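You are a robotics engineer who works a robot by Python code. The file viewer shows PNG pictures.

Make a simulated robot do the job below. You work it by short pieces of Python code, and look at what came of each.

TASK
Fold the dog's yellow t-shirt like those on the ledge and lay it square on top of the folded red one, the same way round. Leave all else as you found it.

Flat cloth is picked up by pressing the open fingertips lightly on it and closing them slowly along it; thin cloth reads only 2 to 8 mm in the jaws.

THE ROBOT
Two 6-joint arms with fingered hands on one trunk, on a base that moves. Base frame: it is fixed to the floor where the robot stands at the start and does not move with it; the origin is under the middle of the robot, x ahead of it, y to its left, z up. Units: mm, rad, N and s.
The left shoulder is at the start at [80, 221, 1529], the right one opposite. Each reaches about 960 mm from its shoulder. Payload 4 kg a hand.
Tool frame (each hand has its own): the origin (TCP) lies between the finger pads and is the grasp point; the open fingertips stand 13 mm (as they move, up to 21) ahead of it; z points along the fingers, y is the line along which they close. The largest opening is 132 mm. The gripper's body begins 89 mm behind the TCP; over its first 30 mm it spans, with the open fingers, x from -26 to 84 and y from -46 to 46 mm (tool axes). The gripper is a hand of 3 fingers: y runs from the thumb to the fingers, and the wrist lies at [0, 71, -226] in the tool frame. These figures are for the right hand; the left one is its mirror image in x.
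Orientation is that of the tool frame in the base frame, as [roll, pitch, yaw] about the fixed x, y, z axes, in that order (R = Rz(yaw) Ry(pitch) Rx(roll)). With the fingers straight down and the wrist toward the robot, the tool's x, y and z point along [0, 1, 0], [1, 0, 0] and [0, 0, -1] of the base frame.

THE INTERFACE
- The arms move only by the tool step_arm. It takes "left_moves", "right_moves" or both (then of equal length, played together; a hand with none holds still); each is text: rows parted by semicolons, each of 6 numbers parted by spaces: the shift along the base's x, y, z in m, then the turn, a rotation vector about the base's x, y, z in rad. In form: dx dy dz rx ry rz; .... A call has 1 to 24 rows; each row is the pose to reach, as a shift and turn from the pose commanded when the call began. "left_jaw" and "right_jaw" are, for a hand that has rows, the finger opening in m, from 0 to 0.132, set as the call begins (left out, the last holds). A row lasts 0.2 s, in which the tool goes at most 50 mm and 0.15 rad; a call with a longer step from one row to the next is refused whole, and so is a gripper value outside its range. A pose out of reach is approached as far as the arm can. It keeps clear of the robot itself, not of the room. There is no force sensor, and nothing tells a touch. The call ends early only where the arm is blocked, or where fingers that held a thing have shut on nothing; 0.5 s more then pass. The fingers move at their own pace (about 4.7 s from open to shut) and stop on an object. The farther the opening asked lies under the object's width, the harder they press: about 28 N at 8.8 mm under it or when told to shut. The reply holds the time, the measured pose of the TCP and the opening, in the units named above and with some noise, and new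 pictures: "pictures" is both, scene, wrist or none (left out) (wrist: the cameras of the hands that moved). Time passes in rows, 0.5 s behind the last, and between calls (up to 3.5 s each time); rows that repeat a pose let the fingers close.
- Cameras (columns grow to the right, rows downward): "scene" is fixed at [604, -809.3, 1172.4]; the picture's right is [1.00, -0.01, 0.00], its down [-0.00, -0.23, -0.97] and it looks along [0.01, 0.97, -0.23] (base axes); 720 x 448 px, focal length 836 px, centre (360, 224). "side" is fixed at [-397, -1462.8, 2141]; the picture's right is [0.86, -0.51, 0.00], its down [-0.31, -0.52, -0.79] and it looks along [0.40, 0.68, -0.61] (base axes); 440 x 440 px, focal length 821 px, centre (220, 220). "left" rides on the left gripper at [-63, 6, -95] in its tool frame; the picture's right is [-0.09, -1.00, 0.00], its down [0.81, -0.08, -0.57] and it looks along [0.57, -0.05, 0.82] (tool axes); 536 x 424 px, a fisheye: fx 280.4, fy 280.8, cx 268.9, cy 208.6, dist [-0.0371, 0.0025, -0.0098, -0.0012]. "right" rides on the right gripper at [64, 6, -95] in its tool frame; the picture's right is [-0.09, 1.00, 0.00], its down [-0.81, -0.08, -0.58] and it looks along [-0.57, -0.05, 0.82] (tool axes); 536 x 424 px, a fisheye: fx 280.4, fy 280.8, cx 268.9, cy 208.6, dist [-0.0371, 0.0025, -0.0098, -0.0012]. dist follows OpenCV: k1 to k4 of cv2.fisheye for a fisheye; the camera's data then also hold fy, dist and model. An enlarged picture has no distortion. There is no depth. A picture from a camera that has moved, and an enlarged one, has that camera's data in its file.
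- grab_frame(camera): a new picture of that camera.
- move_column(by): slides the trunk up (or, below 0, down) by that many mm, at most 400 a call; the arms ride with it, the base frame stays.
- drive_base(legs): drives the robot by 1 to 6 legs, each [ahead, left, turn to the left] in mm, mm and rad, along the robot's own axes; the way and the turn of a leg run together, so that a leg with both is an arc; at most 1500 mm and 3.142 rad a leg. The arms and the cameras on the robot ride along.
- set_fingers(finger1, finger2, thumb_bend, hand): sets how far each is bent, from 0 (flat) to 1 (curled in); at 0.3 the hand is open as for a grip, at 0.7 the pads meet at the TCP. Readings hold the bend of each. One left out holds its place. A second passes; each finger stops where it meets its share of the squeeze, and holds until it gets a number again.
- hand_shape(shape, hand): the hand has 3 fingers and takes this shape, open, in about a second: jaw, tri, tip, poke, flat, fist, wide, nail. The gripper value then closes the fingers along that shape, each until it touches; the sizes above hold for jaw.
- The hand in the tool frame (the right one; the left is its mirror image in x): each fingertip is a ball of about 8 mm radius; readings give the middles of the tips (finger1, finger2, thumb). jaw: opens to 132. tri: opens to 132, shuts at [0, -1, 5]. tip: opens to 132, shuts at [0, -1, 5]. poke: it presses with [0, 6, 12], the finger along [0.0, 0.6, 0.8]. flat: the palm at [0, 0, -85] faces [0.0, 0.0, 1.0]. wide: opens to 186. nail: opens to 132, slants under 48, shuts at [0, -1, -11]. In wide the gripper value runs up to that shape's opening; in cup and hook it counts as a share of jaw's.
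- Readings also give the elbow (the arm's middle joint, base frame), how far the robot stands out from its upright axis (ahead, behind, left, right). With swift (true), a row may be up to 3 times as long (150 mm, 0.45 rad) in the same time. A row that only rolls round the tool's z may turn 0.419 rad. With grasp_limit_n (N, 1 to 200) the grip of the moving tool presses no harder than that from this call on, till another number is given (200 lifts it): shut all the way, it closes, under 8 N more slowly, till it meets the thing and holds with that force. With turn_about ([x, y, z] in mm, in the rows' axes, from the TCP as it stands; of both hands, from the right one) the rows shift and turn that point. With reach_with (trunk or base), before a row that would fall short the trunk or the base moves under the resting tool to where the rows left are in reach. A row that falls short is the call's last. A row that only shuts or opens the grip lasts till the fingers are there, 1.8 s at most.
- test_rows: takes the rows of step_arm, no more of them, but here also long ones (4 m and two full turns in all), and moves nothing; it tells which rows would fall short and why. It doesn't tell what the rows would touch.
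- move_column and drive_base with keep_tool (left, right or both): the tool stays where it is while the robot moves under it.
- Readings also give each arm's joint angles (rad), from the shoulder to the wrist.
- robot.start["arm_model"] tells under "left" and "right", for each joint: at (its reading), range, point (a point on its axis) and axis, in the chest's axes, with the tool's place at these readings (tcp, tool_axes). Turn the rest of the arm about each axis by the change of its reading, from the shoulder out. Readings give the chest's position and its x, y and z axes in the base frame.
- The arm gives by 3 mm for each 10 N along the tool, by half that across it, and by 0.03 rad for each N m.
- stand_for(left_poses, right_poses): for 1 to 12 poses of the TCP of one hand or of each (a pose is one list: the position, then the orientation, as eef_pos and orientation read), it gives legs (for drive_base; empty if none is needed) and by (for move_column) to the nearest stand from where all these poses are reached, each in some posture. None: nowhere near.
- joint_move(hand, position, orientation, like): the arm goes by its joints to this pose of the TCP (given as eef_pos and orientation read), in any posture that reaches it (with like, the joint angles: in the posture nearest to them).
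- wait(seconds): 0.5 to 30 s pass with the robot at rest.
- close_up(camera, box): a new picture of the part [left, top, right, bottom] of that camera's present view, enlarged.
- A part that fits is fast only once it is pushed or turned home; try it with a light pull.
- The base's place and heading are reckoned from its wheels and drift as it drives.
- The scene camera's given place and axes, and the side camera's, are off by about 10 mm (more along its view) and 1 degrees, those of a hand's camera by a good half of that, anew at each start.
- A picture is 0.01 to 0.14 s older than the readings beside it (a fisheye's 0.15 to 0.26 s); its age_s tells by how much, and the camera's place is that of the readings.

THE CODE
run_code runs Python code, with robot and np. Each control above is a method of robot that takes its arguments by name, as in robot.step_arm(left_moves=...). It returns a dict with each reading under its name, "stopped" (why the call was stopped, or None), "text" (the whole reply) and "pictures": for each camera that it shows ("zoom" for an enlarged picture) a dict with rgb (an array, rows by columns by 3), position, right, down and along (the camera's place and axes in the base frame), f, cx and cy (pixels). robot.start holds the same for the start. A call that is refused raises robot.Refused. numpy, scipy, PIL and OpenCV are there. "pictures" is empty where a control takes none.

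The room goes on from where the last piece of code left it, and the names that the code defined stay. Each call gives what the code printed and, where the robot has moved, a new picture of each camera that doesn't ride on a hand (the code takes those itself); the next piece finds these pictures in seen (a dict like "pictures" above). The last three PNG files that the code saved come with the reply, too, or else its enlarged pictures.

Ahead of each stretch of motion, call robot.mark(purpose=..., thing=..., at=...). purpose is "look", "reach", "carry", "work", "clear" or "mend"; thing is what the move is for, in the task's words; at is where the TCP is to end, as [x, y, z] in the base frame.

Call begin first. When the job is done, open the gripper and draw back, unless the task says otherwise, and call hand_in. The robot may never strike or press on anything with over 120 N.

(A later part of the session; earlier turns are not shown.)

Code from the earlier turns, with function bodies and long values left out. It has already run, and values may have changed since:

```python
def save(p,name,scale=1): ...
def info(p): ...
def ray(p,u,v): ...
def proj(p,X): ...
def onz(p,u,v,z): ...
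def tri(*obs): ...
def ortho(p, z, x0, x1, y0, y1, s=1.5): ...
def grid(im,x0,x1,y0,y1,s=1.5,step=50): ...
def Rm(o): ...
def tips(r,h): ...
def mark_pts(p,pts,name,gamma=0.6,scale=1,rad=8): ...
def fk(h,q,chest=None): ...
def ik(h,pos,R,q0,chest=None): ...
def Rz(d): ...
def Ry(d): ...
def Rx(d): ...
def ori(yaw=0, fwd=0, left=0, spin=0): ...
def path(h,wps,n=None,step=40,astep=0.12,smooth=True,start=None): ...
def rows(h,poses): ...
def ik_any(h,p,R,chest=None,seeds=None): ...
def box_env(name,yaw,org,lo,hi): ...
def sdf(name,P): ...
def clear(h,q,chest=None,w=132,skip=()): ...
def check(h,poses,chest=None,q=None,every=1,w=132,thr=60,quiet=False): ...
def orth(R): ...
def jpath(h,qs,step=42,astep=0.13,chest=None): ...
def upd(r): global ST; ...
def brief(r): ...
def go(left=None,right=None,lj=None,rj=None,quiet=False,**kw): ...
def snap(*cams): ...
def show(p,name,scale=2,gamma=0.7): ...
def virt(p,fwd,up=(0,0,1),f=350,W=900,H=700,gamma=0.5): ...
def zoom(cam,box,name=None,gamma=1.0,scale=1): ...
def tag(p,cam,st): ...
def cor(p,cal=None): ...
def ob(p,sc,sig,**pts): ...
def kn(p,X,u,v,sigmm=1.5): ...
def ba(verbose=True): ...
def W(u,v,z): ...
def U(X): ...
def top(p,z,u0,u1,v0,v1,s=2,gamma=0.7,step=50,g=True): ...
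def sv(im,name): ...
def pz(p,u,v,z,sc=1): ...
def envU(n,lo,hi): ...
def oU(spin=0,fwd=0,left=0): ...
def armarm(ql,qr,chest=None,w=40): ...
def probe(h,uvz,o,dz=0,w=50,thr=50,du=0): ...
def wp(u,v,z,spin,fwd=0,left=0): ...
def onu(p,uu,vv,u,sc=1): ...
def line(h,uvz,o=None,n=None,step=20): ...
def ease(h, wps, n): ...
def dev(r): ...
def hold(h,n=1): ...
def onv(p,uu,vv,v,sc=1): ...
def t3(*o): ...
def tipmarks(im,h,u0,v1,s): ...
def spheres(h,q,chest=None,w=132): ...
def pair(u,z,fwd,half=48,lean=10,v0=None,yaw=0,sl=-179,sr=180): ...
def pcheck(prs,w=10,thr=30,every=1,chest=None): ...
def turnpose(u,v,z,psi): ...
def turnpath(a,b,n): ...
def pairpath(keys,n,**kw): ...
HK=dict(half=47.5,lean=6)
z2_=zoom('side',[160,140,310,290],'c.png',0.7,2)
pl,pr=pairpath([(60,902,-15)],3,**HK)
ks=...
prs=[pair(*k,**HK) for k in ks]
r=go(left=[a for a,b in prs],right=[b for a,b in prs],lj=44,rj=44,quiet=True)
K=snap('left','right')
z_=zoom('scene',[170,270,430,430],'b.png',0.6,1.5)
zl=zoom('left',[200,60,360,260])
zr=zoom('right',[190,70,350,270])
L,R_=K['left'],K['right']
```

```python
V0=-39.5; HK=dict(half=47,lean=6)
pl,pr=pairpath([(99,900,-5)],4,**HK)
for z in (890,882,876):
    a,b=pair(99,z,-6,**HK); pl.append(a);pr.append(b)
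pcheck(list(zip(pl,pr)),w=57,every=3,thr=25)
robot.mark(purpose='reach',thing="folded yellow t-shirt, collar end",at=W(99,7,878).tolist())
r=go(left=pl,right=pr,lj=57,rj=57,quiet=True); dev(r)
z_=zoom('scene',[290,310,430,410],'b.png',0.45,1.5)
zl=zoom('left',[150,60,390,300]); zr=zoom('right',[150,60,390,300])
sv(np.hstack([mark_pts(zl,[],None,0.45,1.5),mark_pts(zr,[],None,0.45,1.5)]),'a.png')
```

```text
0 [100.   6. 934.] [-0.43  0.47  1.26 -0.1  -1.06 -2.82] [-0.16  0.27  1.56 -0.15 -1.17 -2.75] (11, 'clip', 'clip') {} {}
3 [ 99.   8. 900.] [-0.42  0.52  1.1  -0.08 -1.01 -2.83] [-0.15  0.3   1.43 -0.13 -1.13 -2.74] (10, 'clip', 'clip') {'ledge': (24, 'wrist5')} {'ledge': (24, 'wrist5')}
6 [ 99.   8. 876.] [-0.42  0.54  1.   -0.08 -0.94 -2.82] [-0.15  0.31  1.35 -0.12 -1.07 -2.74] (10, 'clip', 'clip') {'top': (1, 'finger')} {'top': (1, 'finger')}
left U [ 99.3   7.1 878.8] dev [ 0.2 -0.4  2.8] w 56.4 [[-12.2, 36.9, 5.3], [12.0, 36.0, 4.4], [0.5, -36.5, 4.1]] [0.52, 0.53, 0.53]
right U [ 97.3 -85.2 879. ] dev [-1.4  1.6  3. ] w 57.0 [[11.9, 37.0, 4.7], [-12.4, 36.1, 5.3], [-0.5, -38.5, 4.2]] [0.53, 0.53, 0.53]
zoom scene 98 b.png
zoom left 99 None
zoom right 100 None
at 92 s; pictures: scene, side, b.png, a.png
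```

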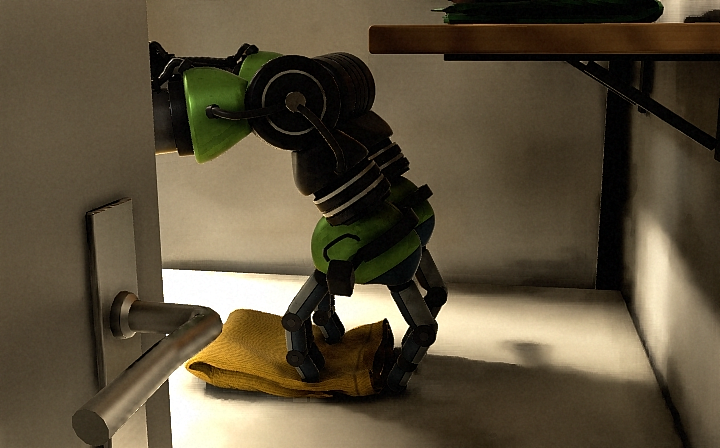

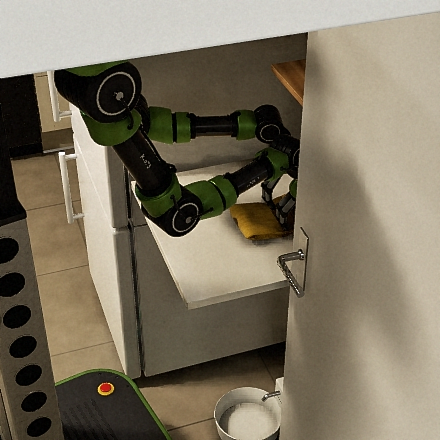

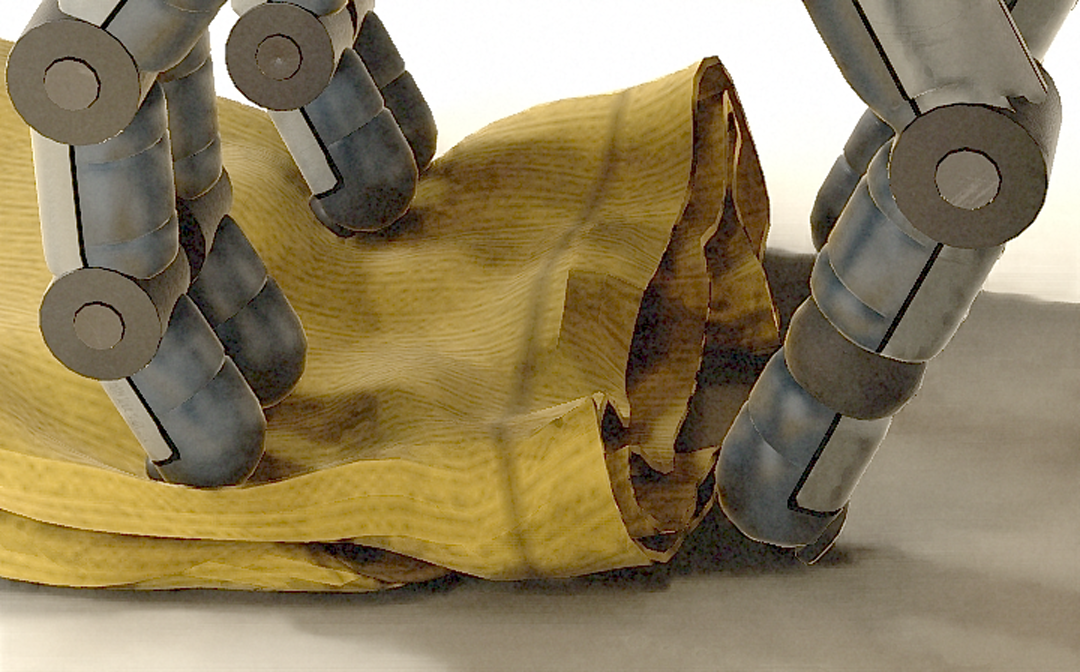

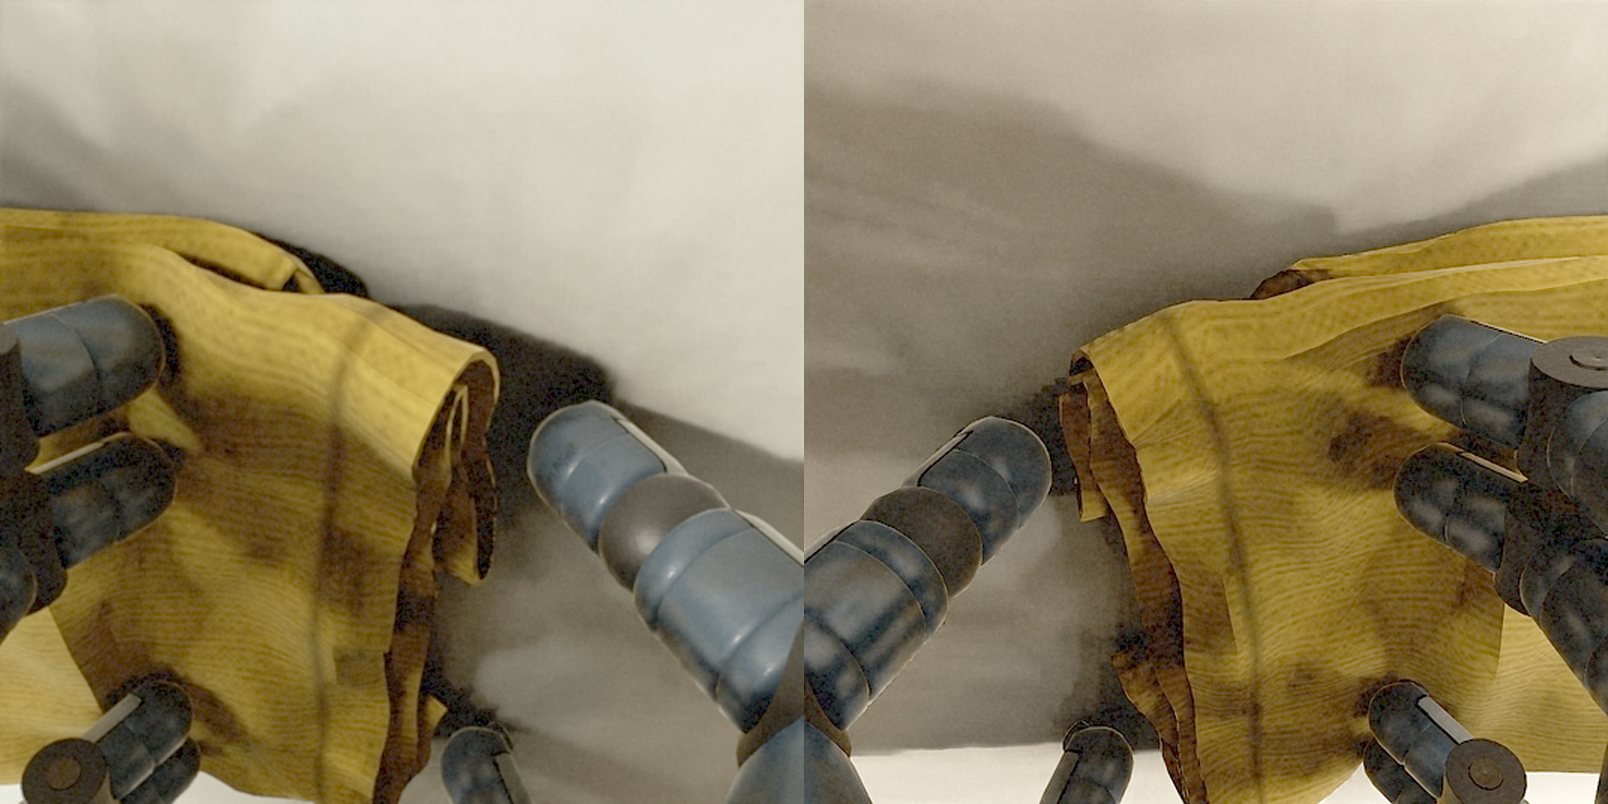

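```python
def pinchkey(w,Dl=8.5,uf=62,press=3):
    d=w+16; th=np.arcsin(min(Dl/d,np.sin(np.radians(19))))
    return (uf+d/2*np.cos(th)+5.2*np.sin(th), 871.3+d/2*np.sin(th)+4.1*np.cos(th)-press, -np.degrees(th))
ks=[pinchkey(w) for w in (51.5,46,40.5,35,30)]; print(np.round(ks,1))
prs=[pair(*k,**HK) for k in ks]
robot.mark(purpose='work',thing="pinch all layers of the folded yellow t-shirt",at=W(78,7,879).tolist())
r=go(left=[a for a,b in prs],right=[b for a,b in prs],lj=30,rj=30,quiet=True); dev(r)
z_=zoom('scene',[280,310,420,410],'b.png',0.45,1.5)
zl=zoom('left',[170,70,370,290]); zr=zoom('right',[170,70,370,290])
sv(np.hstack([mark_pts(zl,[],None,0.45,1.5),mark_pts(zr,[],None,0.45,1.5)]),'a.png')
```

```text
[[ 96.1 876.6  -7.2]
 [ 93.4 876.6  -7.9]
 [ 90.7 876.6  -8.7]
 [ 88.  876.6  -9.6]
 [ 85.6 876.6 -10.6]]
left U [ 85.9   7.6 877.9] dev [0.3 0.1 1.3] w 15.9 [[-11.7, 10.8, 2.8], [12.3, 11.0, 2.9], [-0.4, -12.8, 1.8]] [0.69, 0.69, 0.65]
right U [ 84.3 -85.3 878.5] dev [-1.   1.4  1.9] w 15.9 [[12.0, 13.3, 3.7], [-11.6, 12.8, 3.5], [0.6, -12.5, 2.4]] [0.68, 0.68, 0.66]
zoom scene 101 b.png
zoom left 102 None
zoom right 103 None
at 94 s; pictures: scene, side, b.png, a.png
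```

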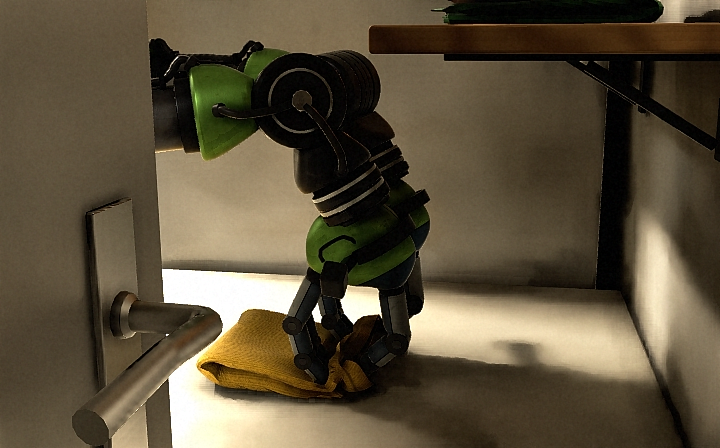

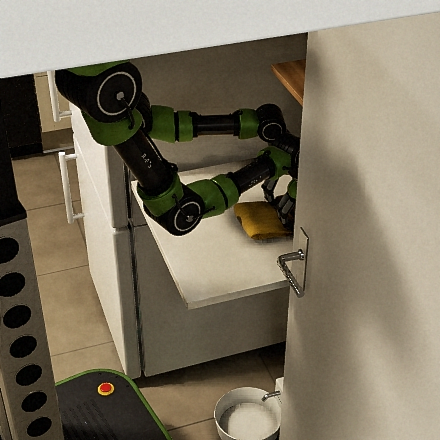

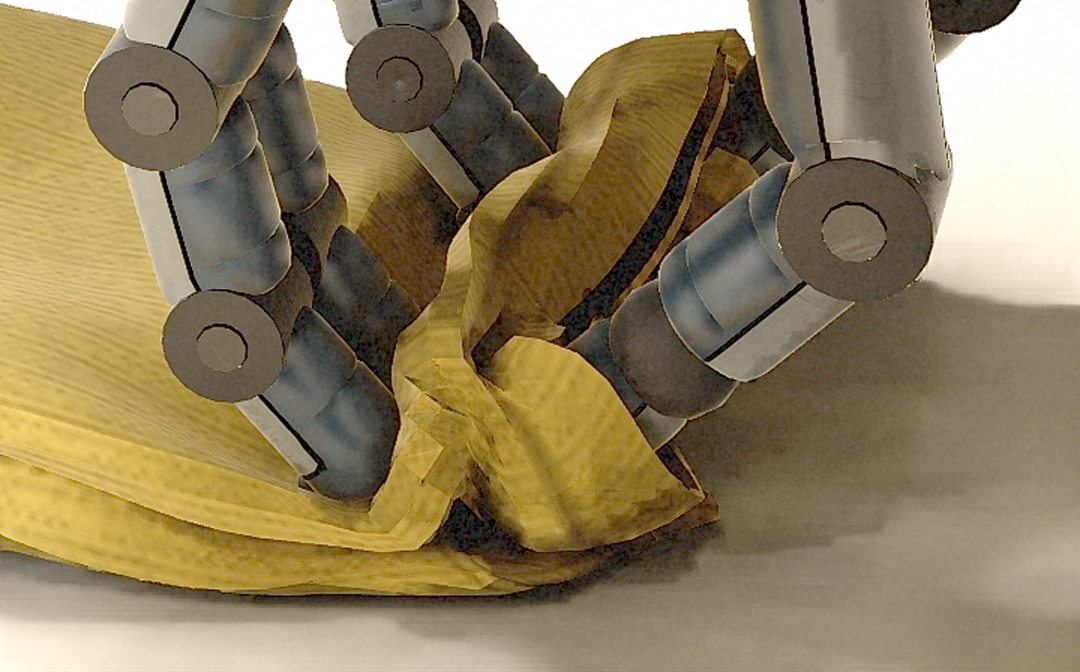

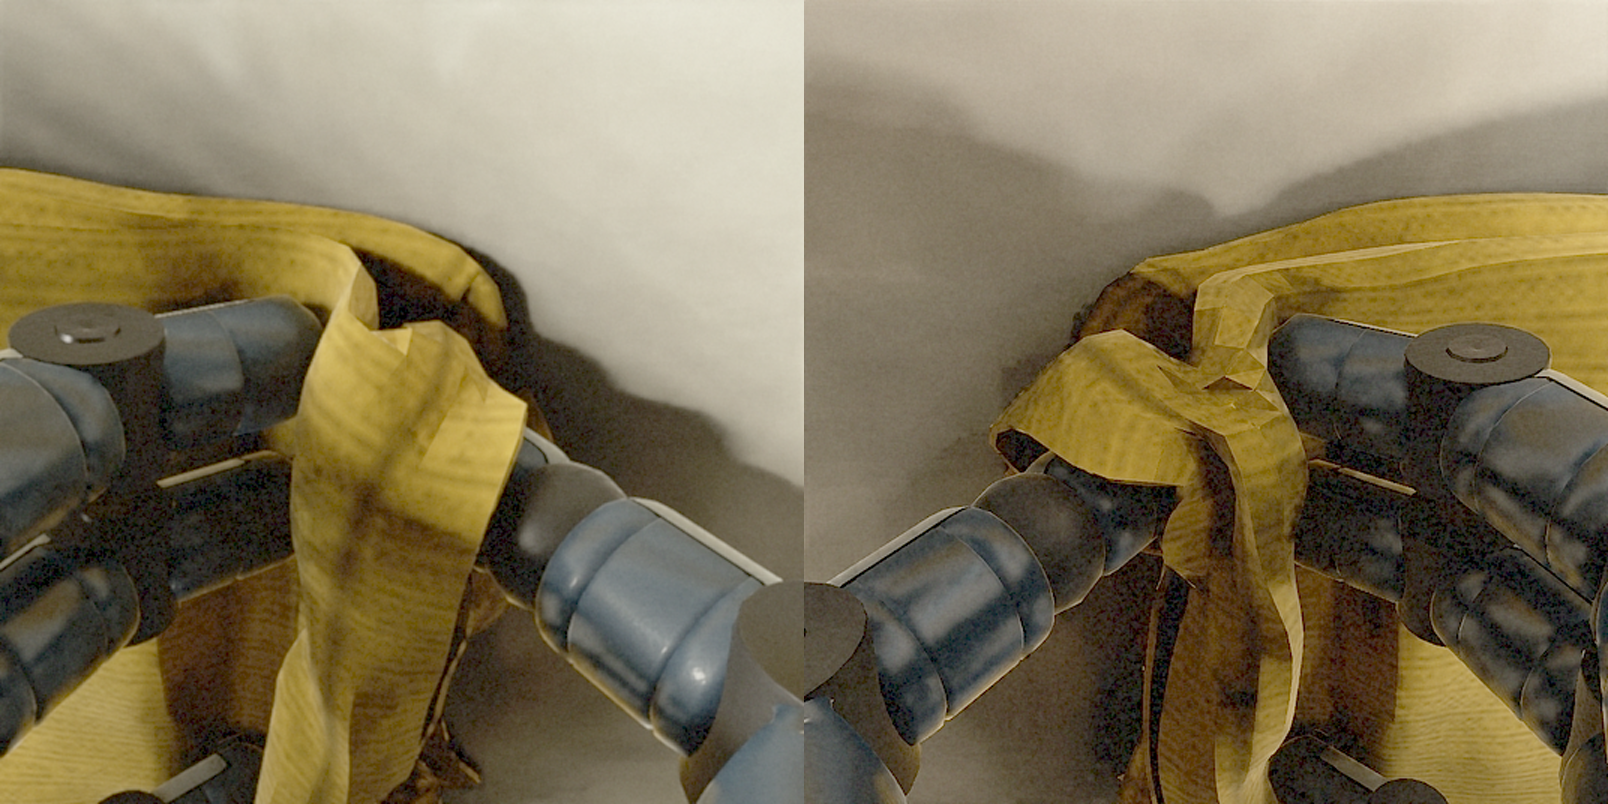

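```python
z_=zoom('scene',[320,350,400,405],'b.png',0.33,1.5)
zl=zoom('left',[230,220,330,320]); zr=zoom('right',[210,220,310,320])
sv(np.hstack([mark_pts(zl,[],None,0.35,1.5),mark_pts(zr,[],None,0.35,1.5)]),'a.png')
zl2=zoom('left',[250,110,350,210]); zr2=zoom('right',[190,110,290,210])
sv(np.hstack([mark_pts(zl2,[],None,0.35,1.5),mark_pts(zr2,[],None,0.35,1.5)]),'c.png')
```

```text
zoom scene 104 b.png
zoom left 105 None
zoom right 106 None
zoom left 107 None
zoom right 108 None
at 94 s; pictures: b.png, a.png, c.png
```

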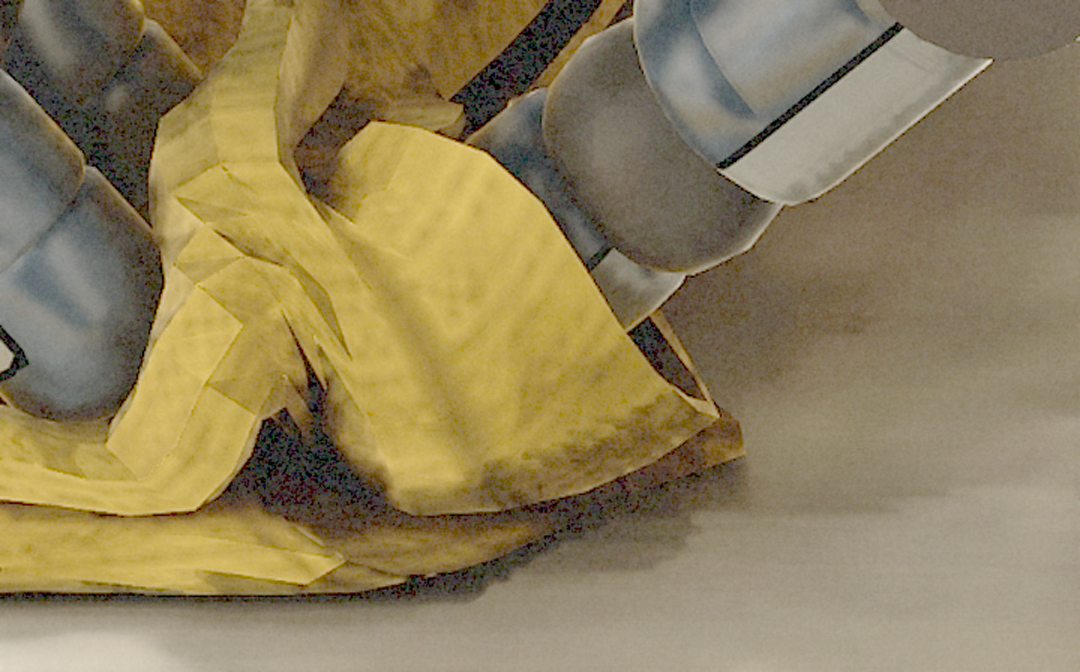

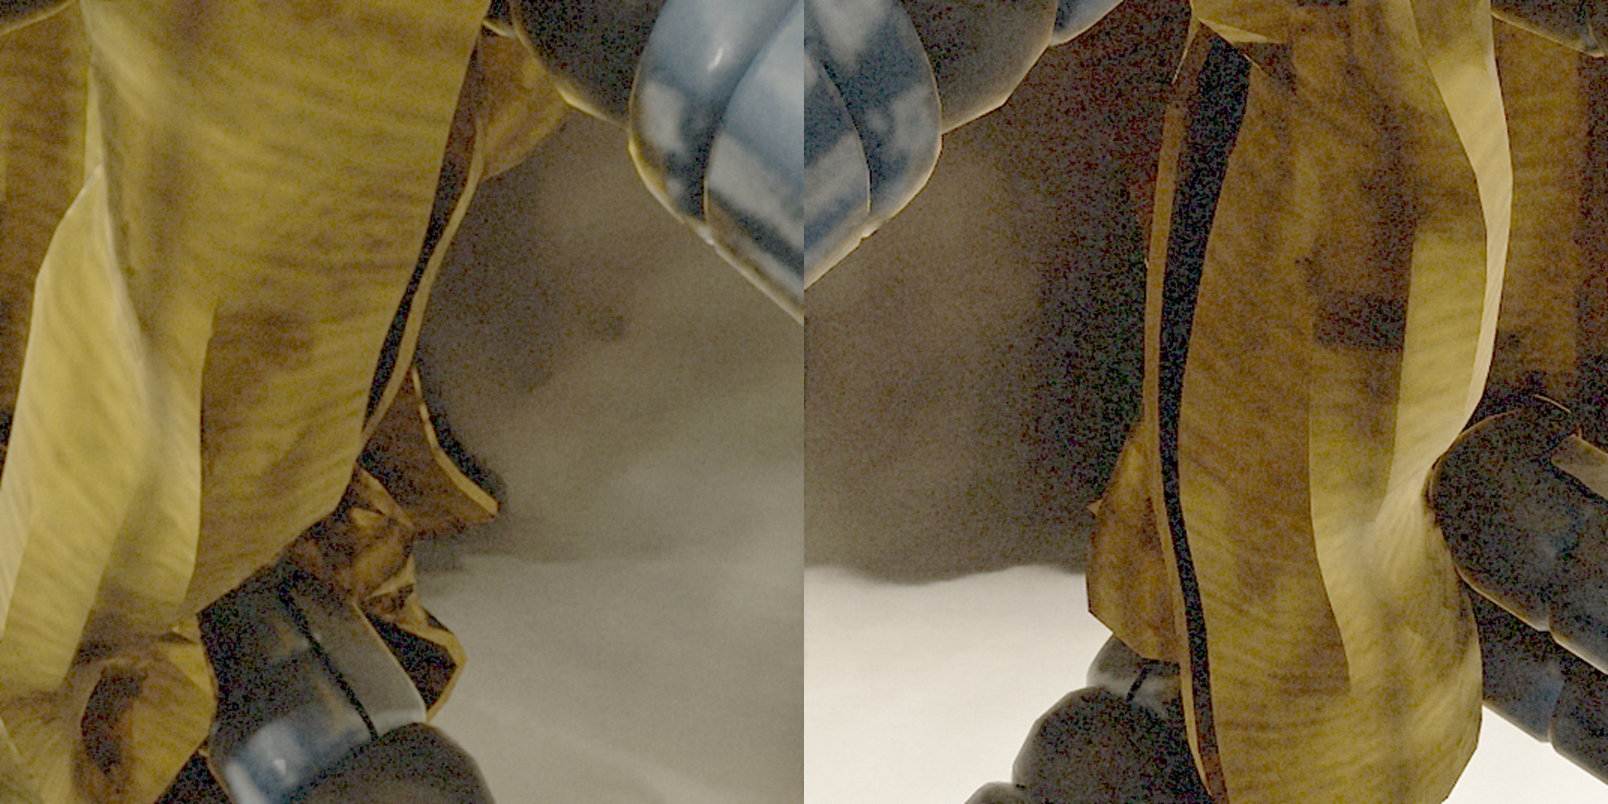

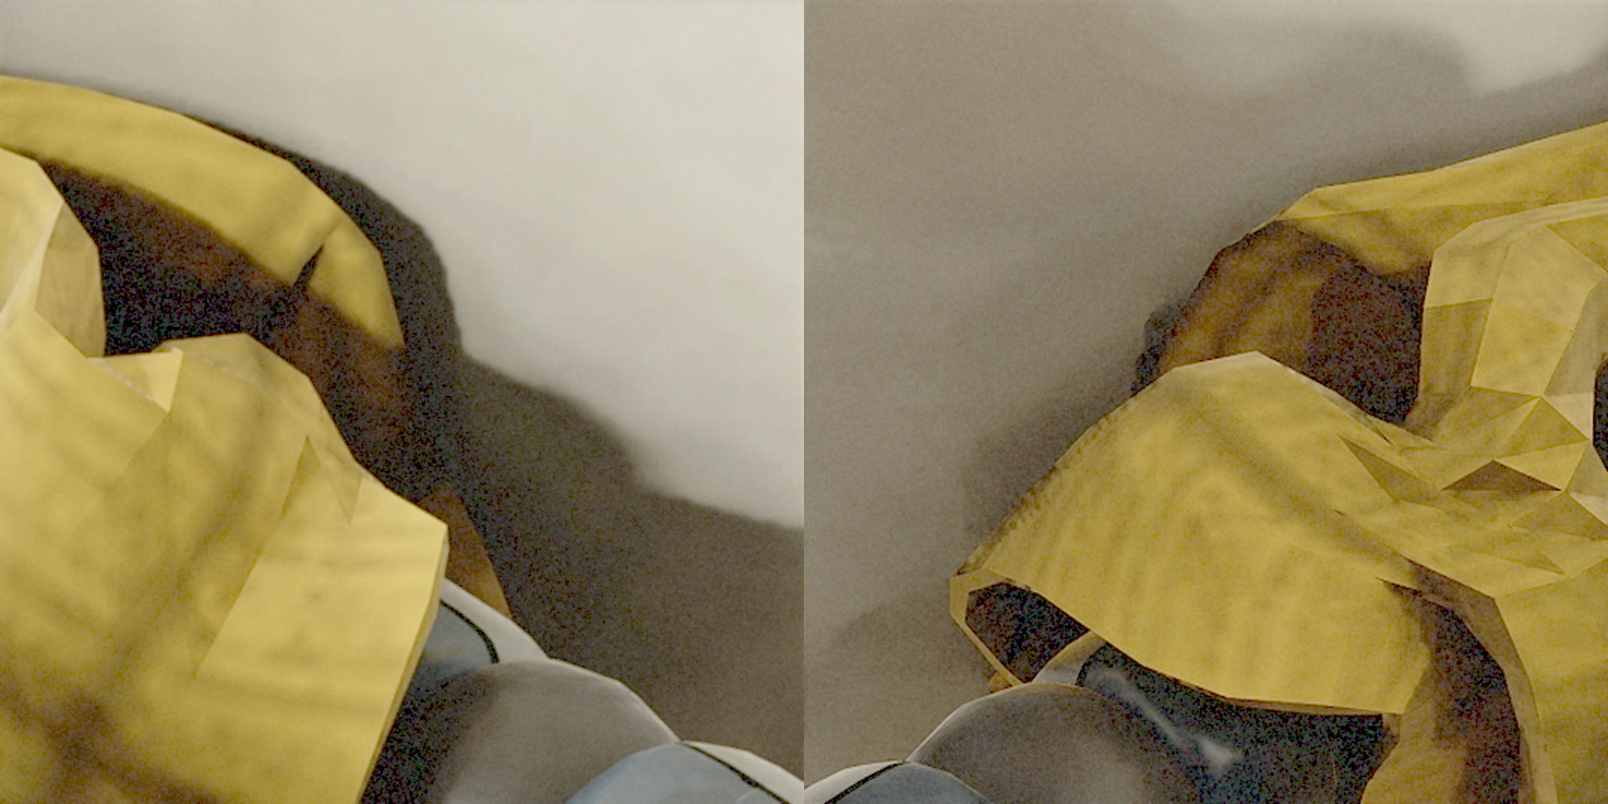

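```python
print('collar tip R',t3((z_,745,455,1.5),(zl,497,512,1.5)))
robot.mark(purpose='mend',thing="folded yellow t-shirt: the collar half was missed in the pinch",at=W(70,7,905).tolist())
pl,pr=pairpath([(84,893,-10),(70,908,-8)],4,**HK)
r=go(left=pl,right=pr,quiet=True); dev(r)
z_=zoom('scene',[170,280,430,430],'b.png',0.45,1.5)
zl=zoom('left',[200,70,400,310]); zr=zoom('right',[140,70,340,310])
sv(np.hstack([mark_pts(zl,[],None,0.4,1.5),mark_pts(zr,[],None,0.4,1.5)]),'a.png')
```

```text
collar tip R (array([116.3, -79.6, 862.8]), [0.0, 0.0])
left U [ 70.    7.1 908.1] dev [-0.1 -0.4  0.1] w 14.7 [[-12.1, 14.0, 5.6], [12.3, 12.3, 4.9], [-0.5, -15.6, 4.3]] [0.66, 0.67, 0.65]
right U [ 68.5 -85.5 908.9] dev [-1.3  1.3  0.9] w 15.0 [[11.9, 16.8, 4.8], [-11.8, 15.0, 4.9], [-0.4, -14.7, 4.1]] [0.65, 0.66, 0.66]
zoom scene 109 b.png
zoom left 110 None
zoom right 111 None
at 96 s; pictures: scene, side, b.png, a.png
```

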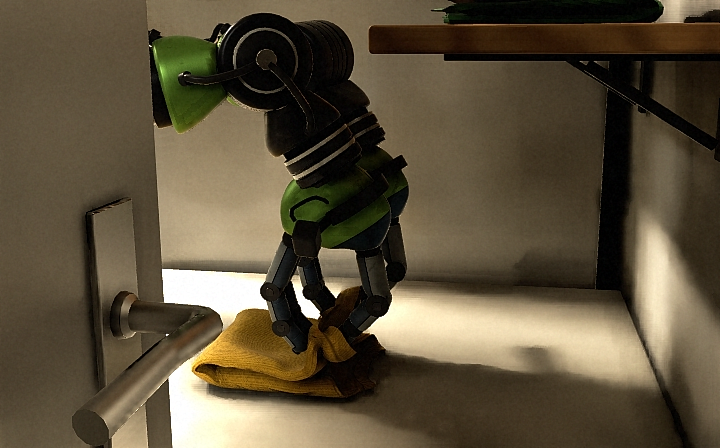

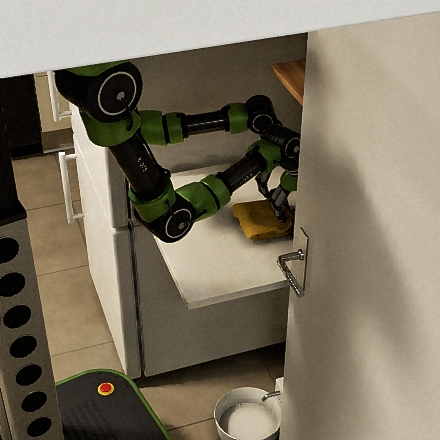

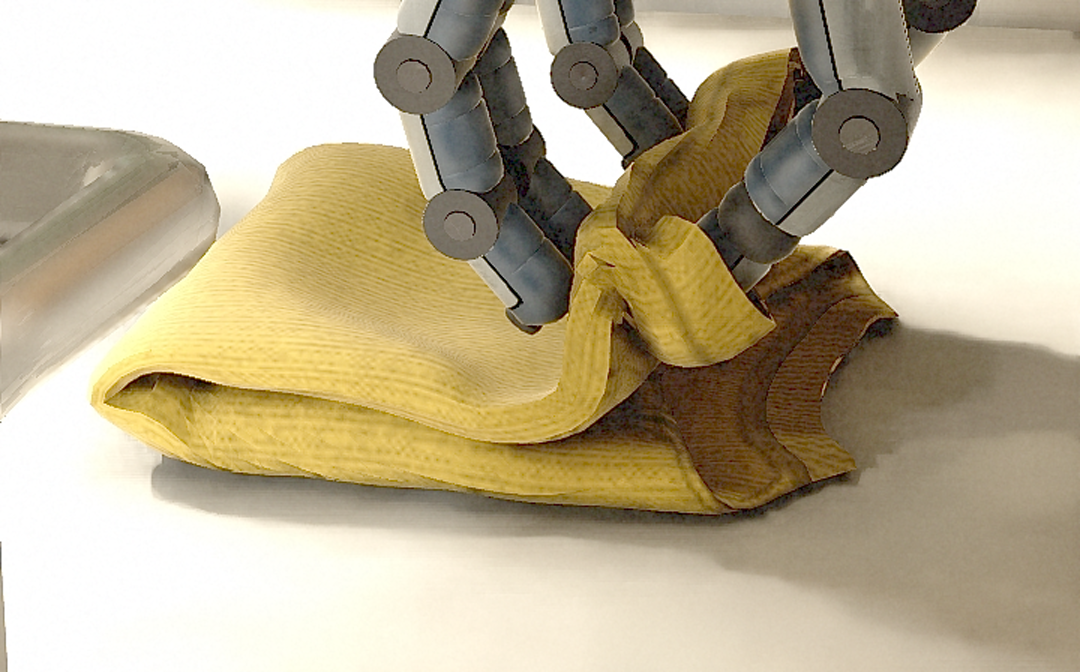

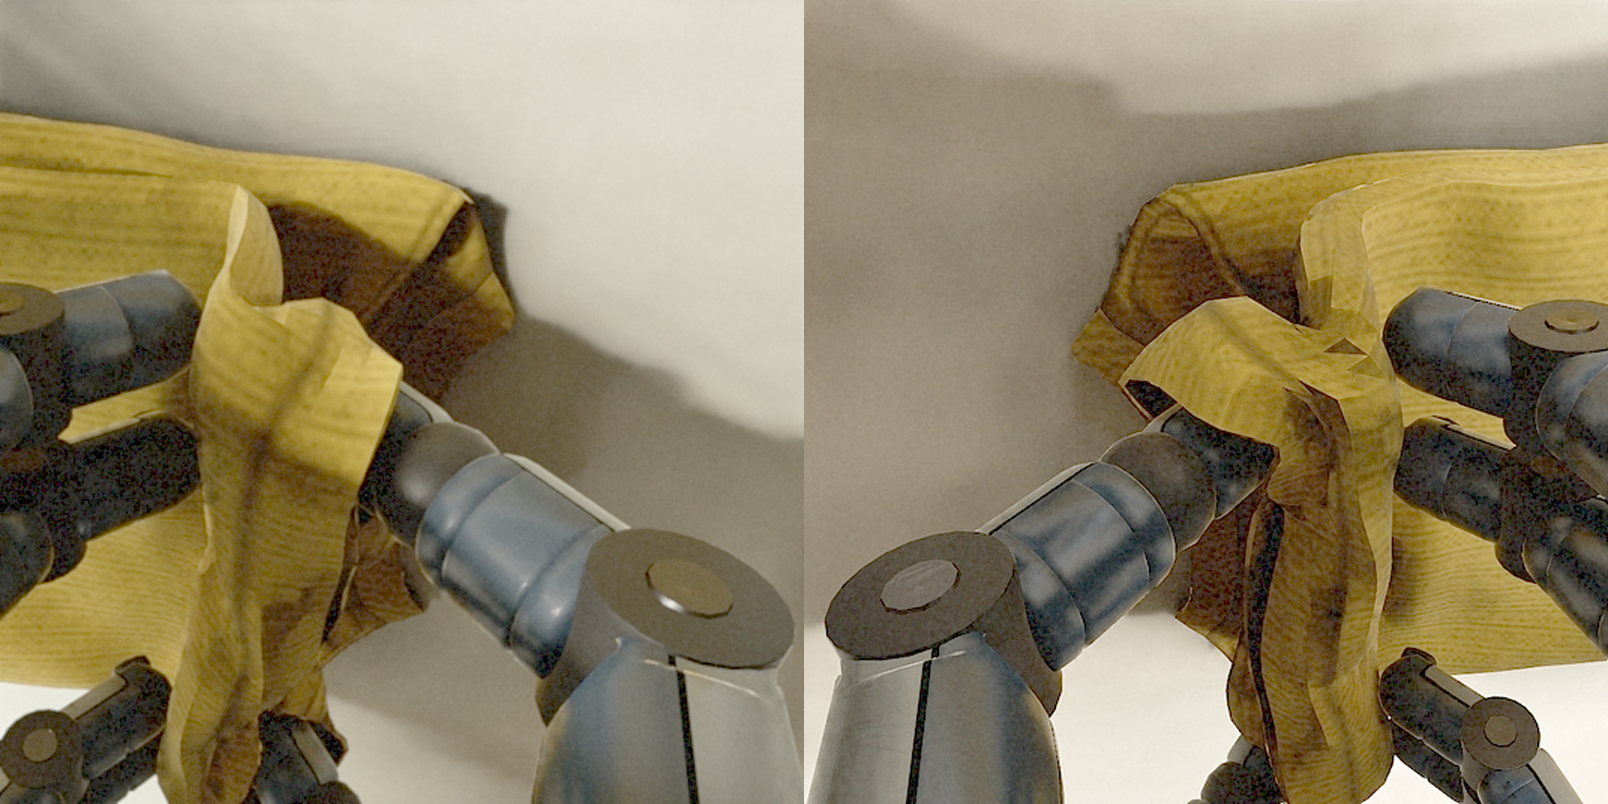

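```python
tR=t3((z_,855,470,1.5),(zl,425,606,1.5),(zr,1073-804,350,1.5)); tL=t3((z_,897,315,1.5),(zl,514,325,1.5),(zr,1177-804,616,1.5)); print(tR,tL)
ut=max(tR[0][0],tL[0][0])
uth=ut+10.5; UF=uth-67; print('thumb',uth,'fingers',UF)
keys=[(70,898,-9,-39.5,47,6),(72,892,-9,-39.5,47,6),(76,890,-9,-39.5,47,6),(80,890,-9,-39,46.7,6.4),(83,890,-9,-38.5,46.4,6.8),(86,890,-9.3,-38,46.1,7.2),(UF+34.4,889,-9.3,-37.5,45.8,7.6),(UF+34.4,887,-9.3,-37,45.5,8),(UF+34.4,882,-9.3,-37,45.5,8),(UF+34.4,877.3,-9.3,-37,45.5,8)]
prs=[pair(u,z,f,v0=v0,half=hf,lean=ln) for u,z,f,v0,hf,ln in keys]
pcheck(prs,w=52,every=3,thr=20)
V0=-37; HK=dict(half=45.5,lean=8)
robot.mark(purpose='mend',thing="folded yellow t-shirt: pinch collar and hem together",at=W(UF+34,8,879).tolist())
r=go(left=[a for a,b in prs],right=[b for a,b in prs],lj=52,rj=52,quiet=True); dev(r)
z_=zoom('scene',[300,325,420,410],'b.png',0.4,1.5)
zl=zoom('left',[220,90,400,300]); zr=zoom('right',[140,90,320,300])
sv(np.hstack([mark_pts(zl,[],None,0.38,1.5),mark_pts(zr,[],None,0.38,1.5)]),'a.png')
```

```text
(array([115.9, -79.6, 862.3]), [0.6, 0.4, 0.6]) (array([113.4,   6. , 863.8]), [0.5, 0.6, 0.5])
thumb 126.4 fingers 59.400000000000006
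0 [ 70.   7. 898.] [-0.43  0.48  1.17 -0.06 -1.1  -2.83] [-0.16  0.27  1.48 -0.11 -1.21 -2.74] (10, 'clip', 'clip') {} {}
3 [ 80.   8. 890.] [-0.42  0.51  1.09 -0.05 -1.06 -2.83] [-0.15  0.29  1.42 -0.1  -1.17 -2.74] (11, 'clip', 'clip') {'top': (13, 'finger')} {'top': (13, 'finger')}
6 [ 94.   8. 889.] [-0.41  0.56  1.01 -0.03 -1.02 -2.84] [-0.14  0.33  1.36 -0.07 -1.15 -2.75] (15, 'clip', 'clip') {'ledge': (15, 'wrist5'), 'top': (12, 'finger')} {'ledge': (15, 'wrist5'), 'top': (12, 'finger')}
9 [ 94.   8. 877.] [-0.4   0.56  0.97 -0.02 -0.98 -2.84] [-0.13  0.33  1.33 -0.07 -1.11 -2.74] (16, 'clip', 'clip') {'top': (0, 'finger')} {'top': (0, 'finger')}
left U [ 94.9   8.1 880.2] dev [ 1.  -0.6  2.9] w 50.4 [[-11.9, 33.8, 5.2], [11.8, 33.8, 4.9], [-0.1, -33.3, 4.3]] [0.54, 0.55, 0.55]
right U [ 93.  -81.8 880.1] dev [-0.7  0.8  2.8] w 52.2 [[11.6, 34.1, 4.9], [-12.2, 33.5, 4.9], [-0.3, -35.9, 4.4]] [0.54, 0.54, 0.54]
zoom scene 112 b.png
zoom left 113 None
zoom right 114 None
at 99 s; pictures: scene, side, b.png, a.png
```

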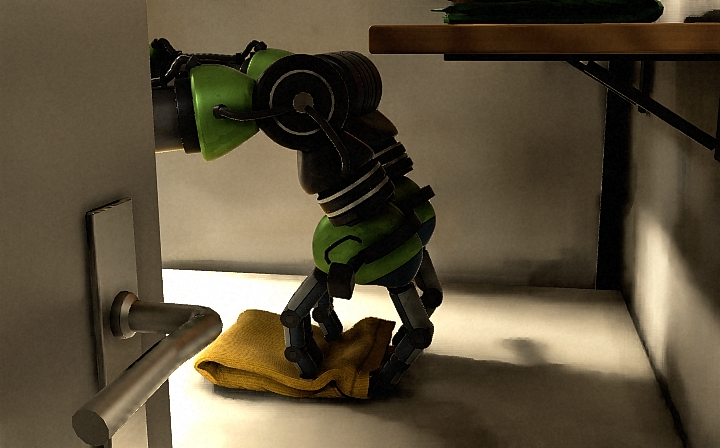

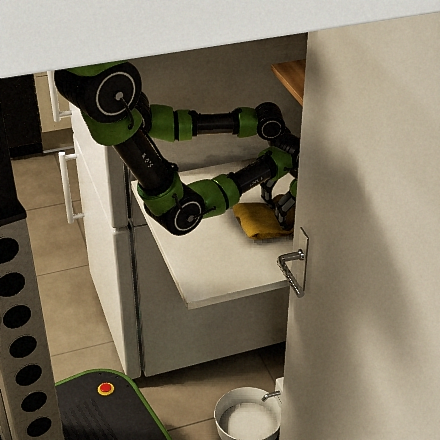

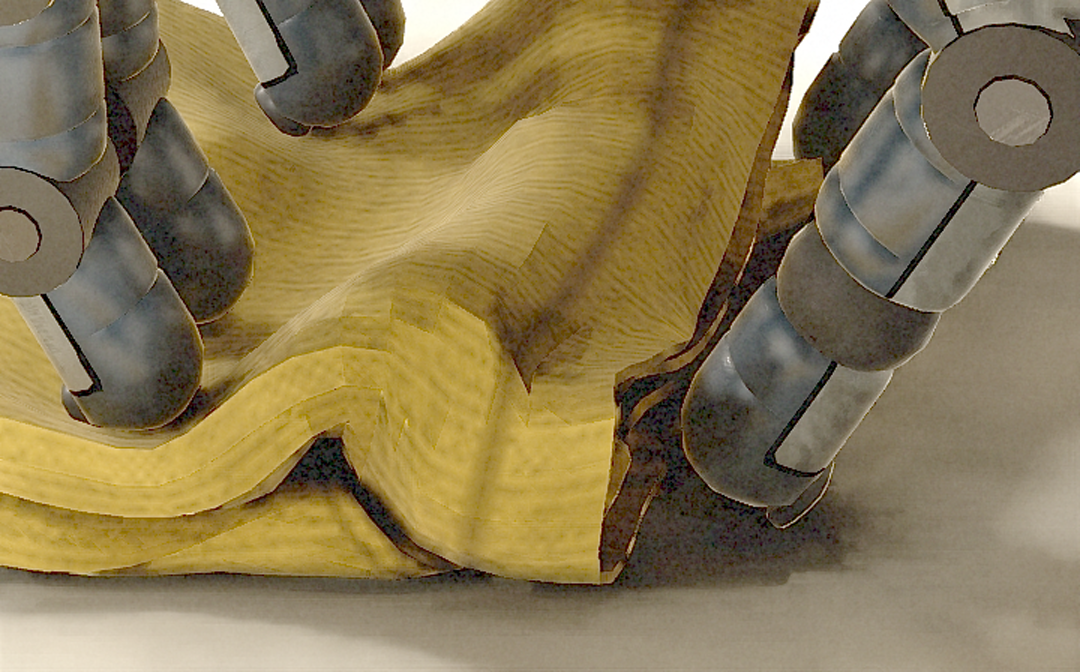

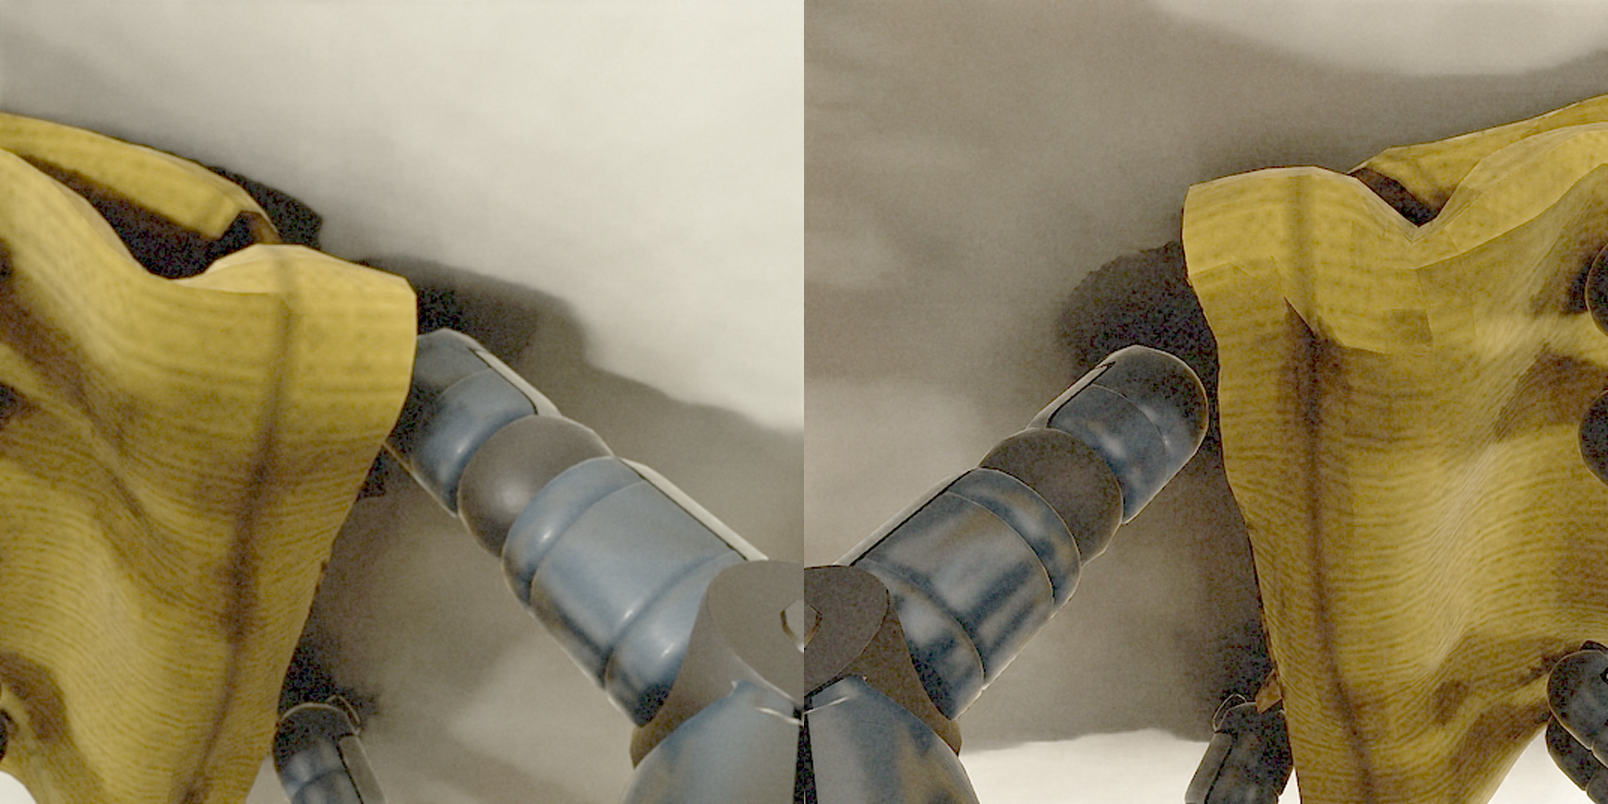

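```python
def pinchkey(w,Dl=11.5,uf=61,press=3.5,zt=4.1):
    d=w+16; th=np.arcsin(min(Dl/d,np.sin(np.radians(21))))
    return (uf+d/2*np.cos(th)+5.2*np.sin(th), 871.3+d/2*np.sin(th)+zt*np.cos(th)-press, -np.degrees(th))
ks=[pinchkey(w,zt=zt) for w,zt in ((43,3.8),(37,3.4),(31,3),(25,2.6),(20,2.3),(16,2),(13,2),(12,2))]; print(np.round(ks,1))
prs=[pair(*k,**HK) for k in ks]; pcheck(prs,w=20,every=3,thr=25)
r=go(left=[a for a,b in prs],right=[b for a,b in prs],lj=0,rj=0,quiet=True); dev(r)
z_=zoom('scene',[280,325,400,410],'b.png',0.4,1.5)
zl=zoom('left',[190,90,370,300]); zr=zoom('right',[170,90,350,300])
sv(np.hstack([mark_pts(zl,[],None,0.38,1.5),mark_pts(zr,[],None,0.38,1.5)]),'a.png')
```

```text
[[ 90.9 877.3 -11.2]
 [ 88.  876.9 -12.5]
 [ 85.1 876.5 -14.2]
 [ 82.1 876.  -16.3]
 [ 79.7 875.7 -18.6]
 [ 77.8 875.4 -21. ]
 [ 76.4 874.9 -21. ]
 [ 75.9 874.7 -21. ]]
0 [ 91.   8. 877.] [-0.4   0.58  0.93 -0.01 -1.   -2.85] [-0.13  0.35  1.3  -0.05 -1.14 -2.75] (16, 'clip', 'clip') {'ledge': (16, 'wrist5'), 'top': (2, 'finger')} {'ledge': (16, 'wrist5'), 'top': (2, 'finger')}
3 [ 82.   8. 876.] [-0.4   0.63  0.85  0.01 -1.05 -2.85] [-0.12  0.38  1.25 -0.02 -1.21 -2.76] (16, 'clip', 'clip') {'ledge': (6, 'wrist5'), 'top': (0, 'finger')} {'ledge': (6, 'wrist5'), 'top': (0, 'finger')}
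6 [ 76.   8. 875.] [-0.39  0.7   0.73  0.03 -1.08 -2.86] [-0.12  0.42  1.19  0.   -1.26 -2.77] (16, 'clip', 'clip') {'ledge': (-2, 'wrist5'), 'top': (-2, 'finger')} {'ledge': (-2, 'wrist5'), 'top': (-2, 'finger')}
7 [ 76.   8. 875.] [-0.39  0.7   0.73  0.03 -1.08 -2.86] [-0.12  0.42  1.19  0.   -1.26 -2.77] (16, 'clip', 'clip') {'ledge': (-1, 'wrist5'), 'top': (-2, 'finger')} {'ledge': (-1, 'wrist5'), 'top': (-2, 'finger')}
left U [ 78.    8.1 878.9] dev [ 1.9 -0.8  4.2] w 2.4 [[-12.6, 10.5, 7.0], [12.2, 10.4, 6.8], [0.5, -11.9, 4.2]] [0.67, 0.68, 0.68]
right U [ 76.7 -81.8 878.9] dev [0.9 0.6 4.2] w 5.4 [[13.0, 12.8, 5.6], [-12.7, 10.8, 5.7], [-0.1, -12.4, 4.2]] [0.67, 0.68, 0.68]
zoom scene 115 b.png
zoom left 116 None
zoom right 117 None
at 103 s; pictures: scene, side, b.png, a.png
```

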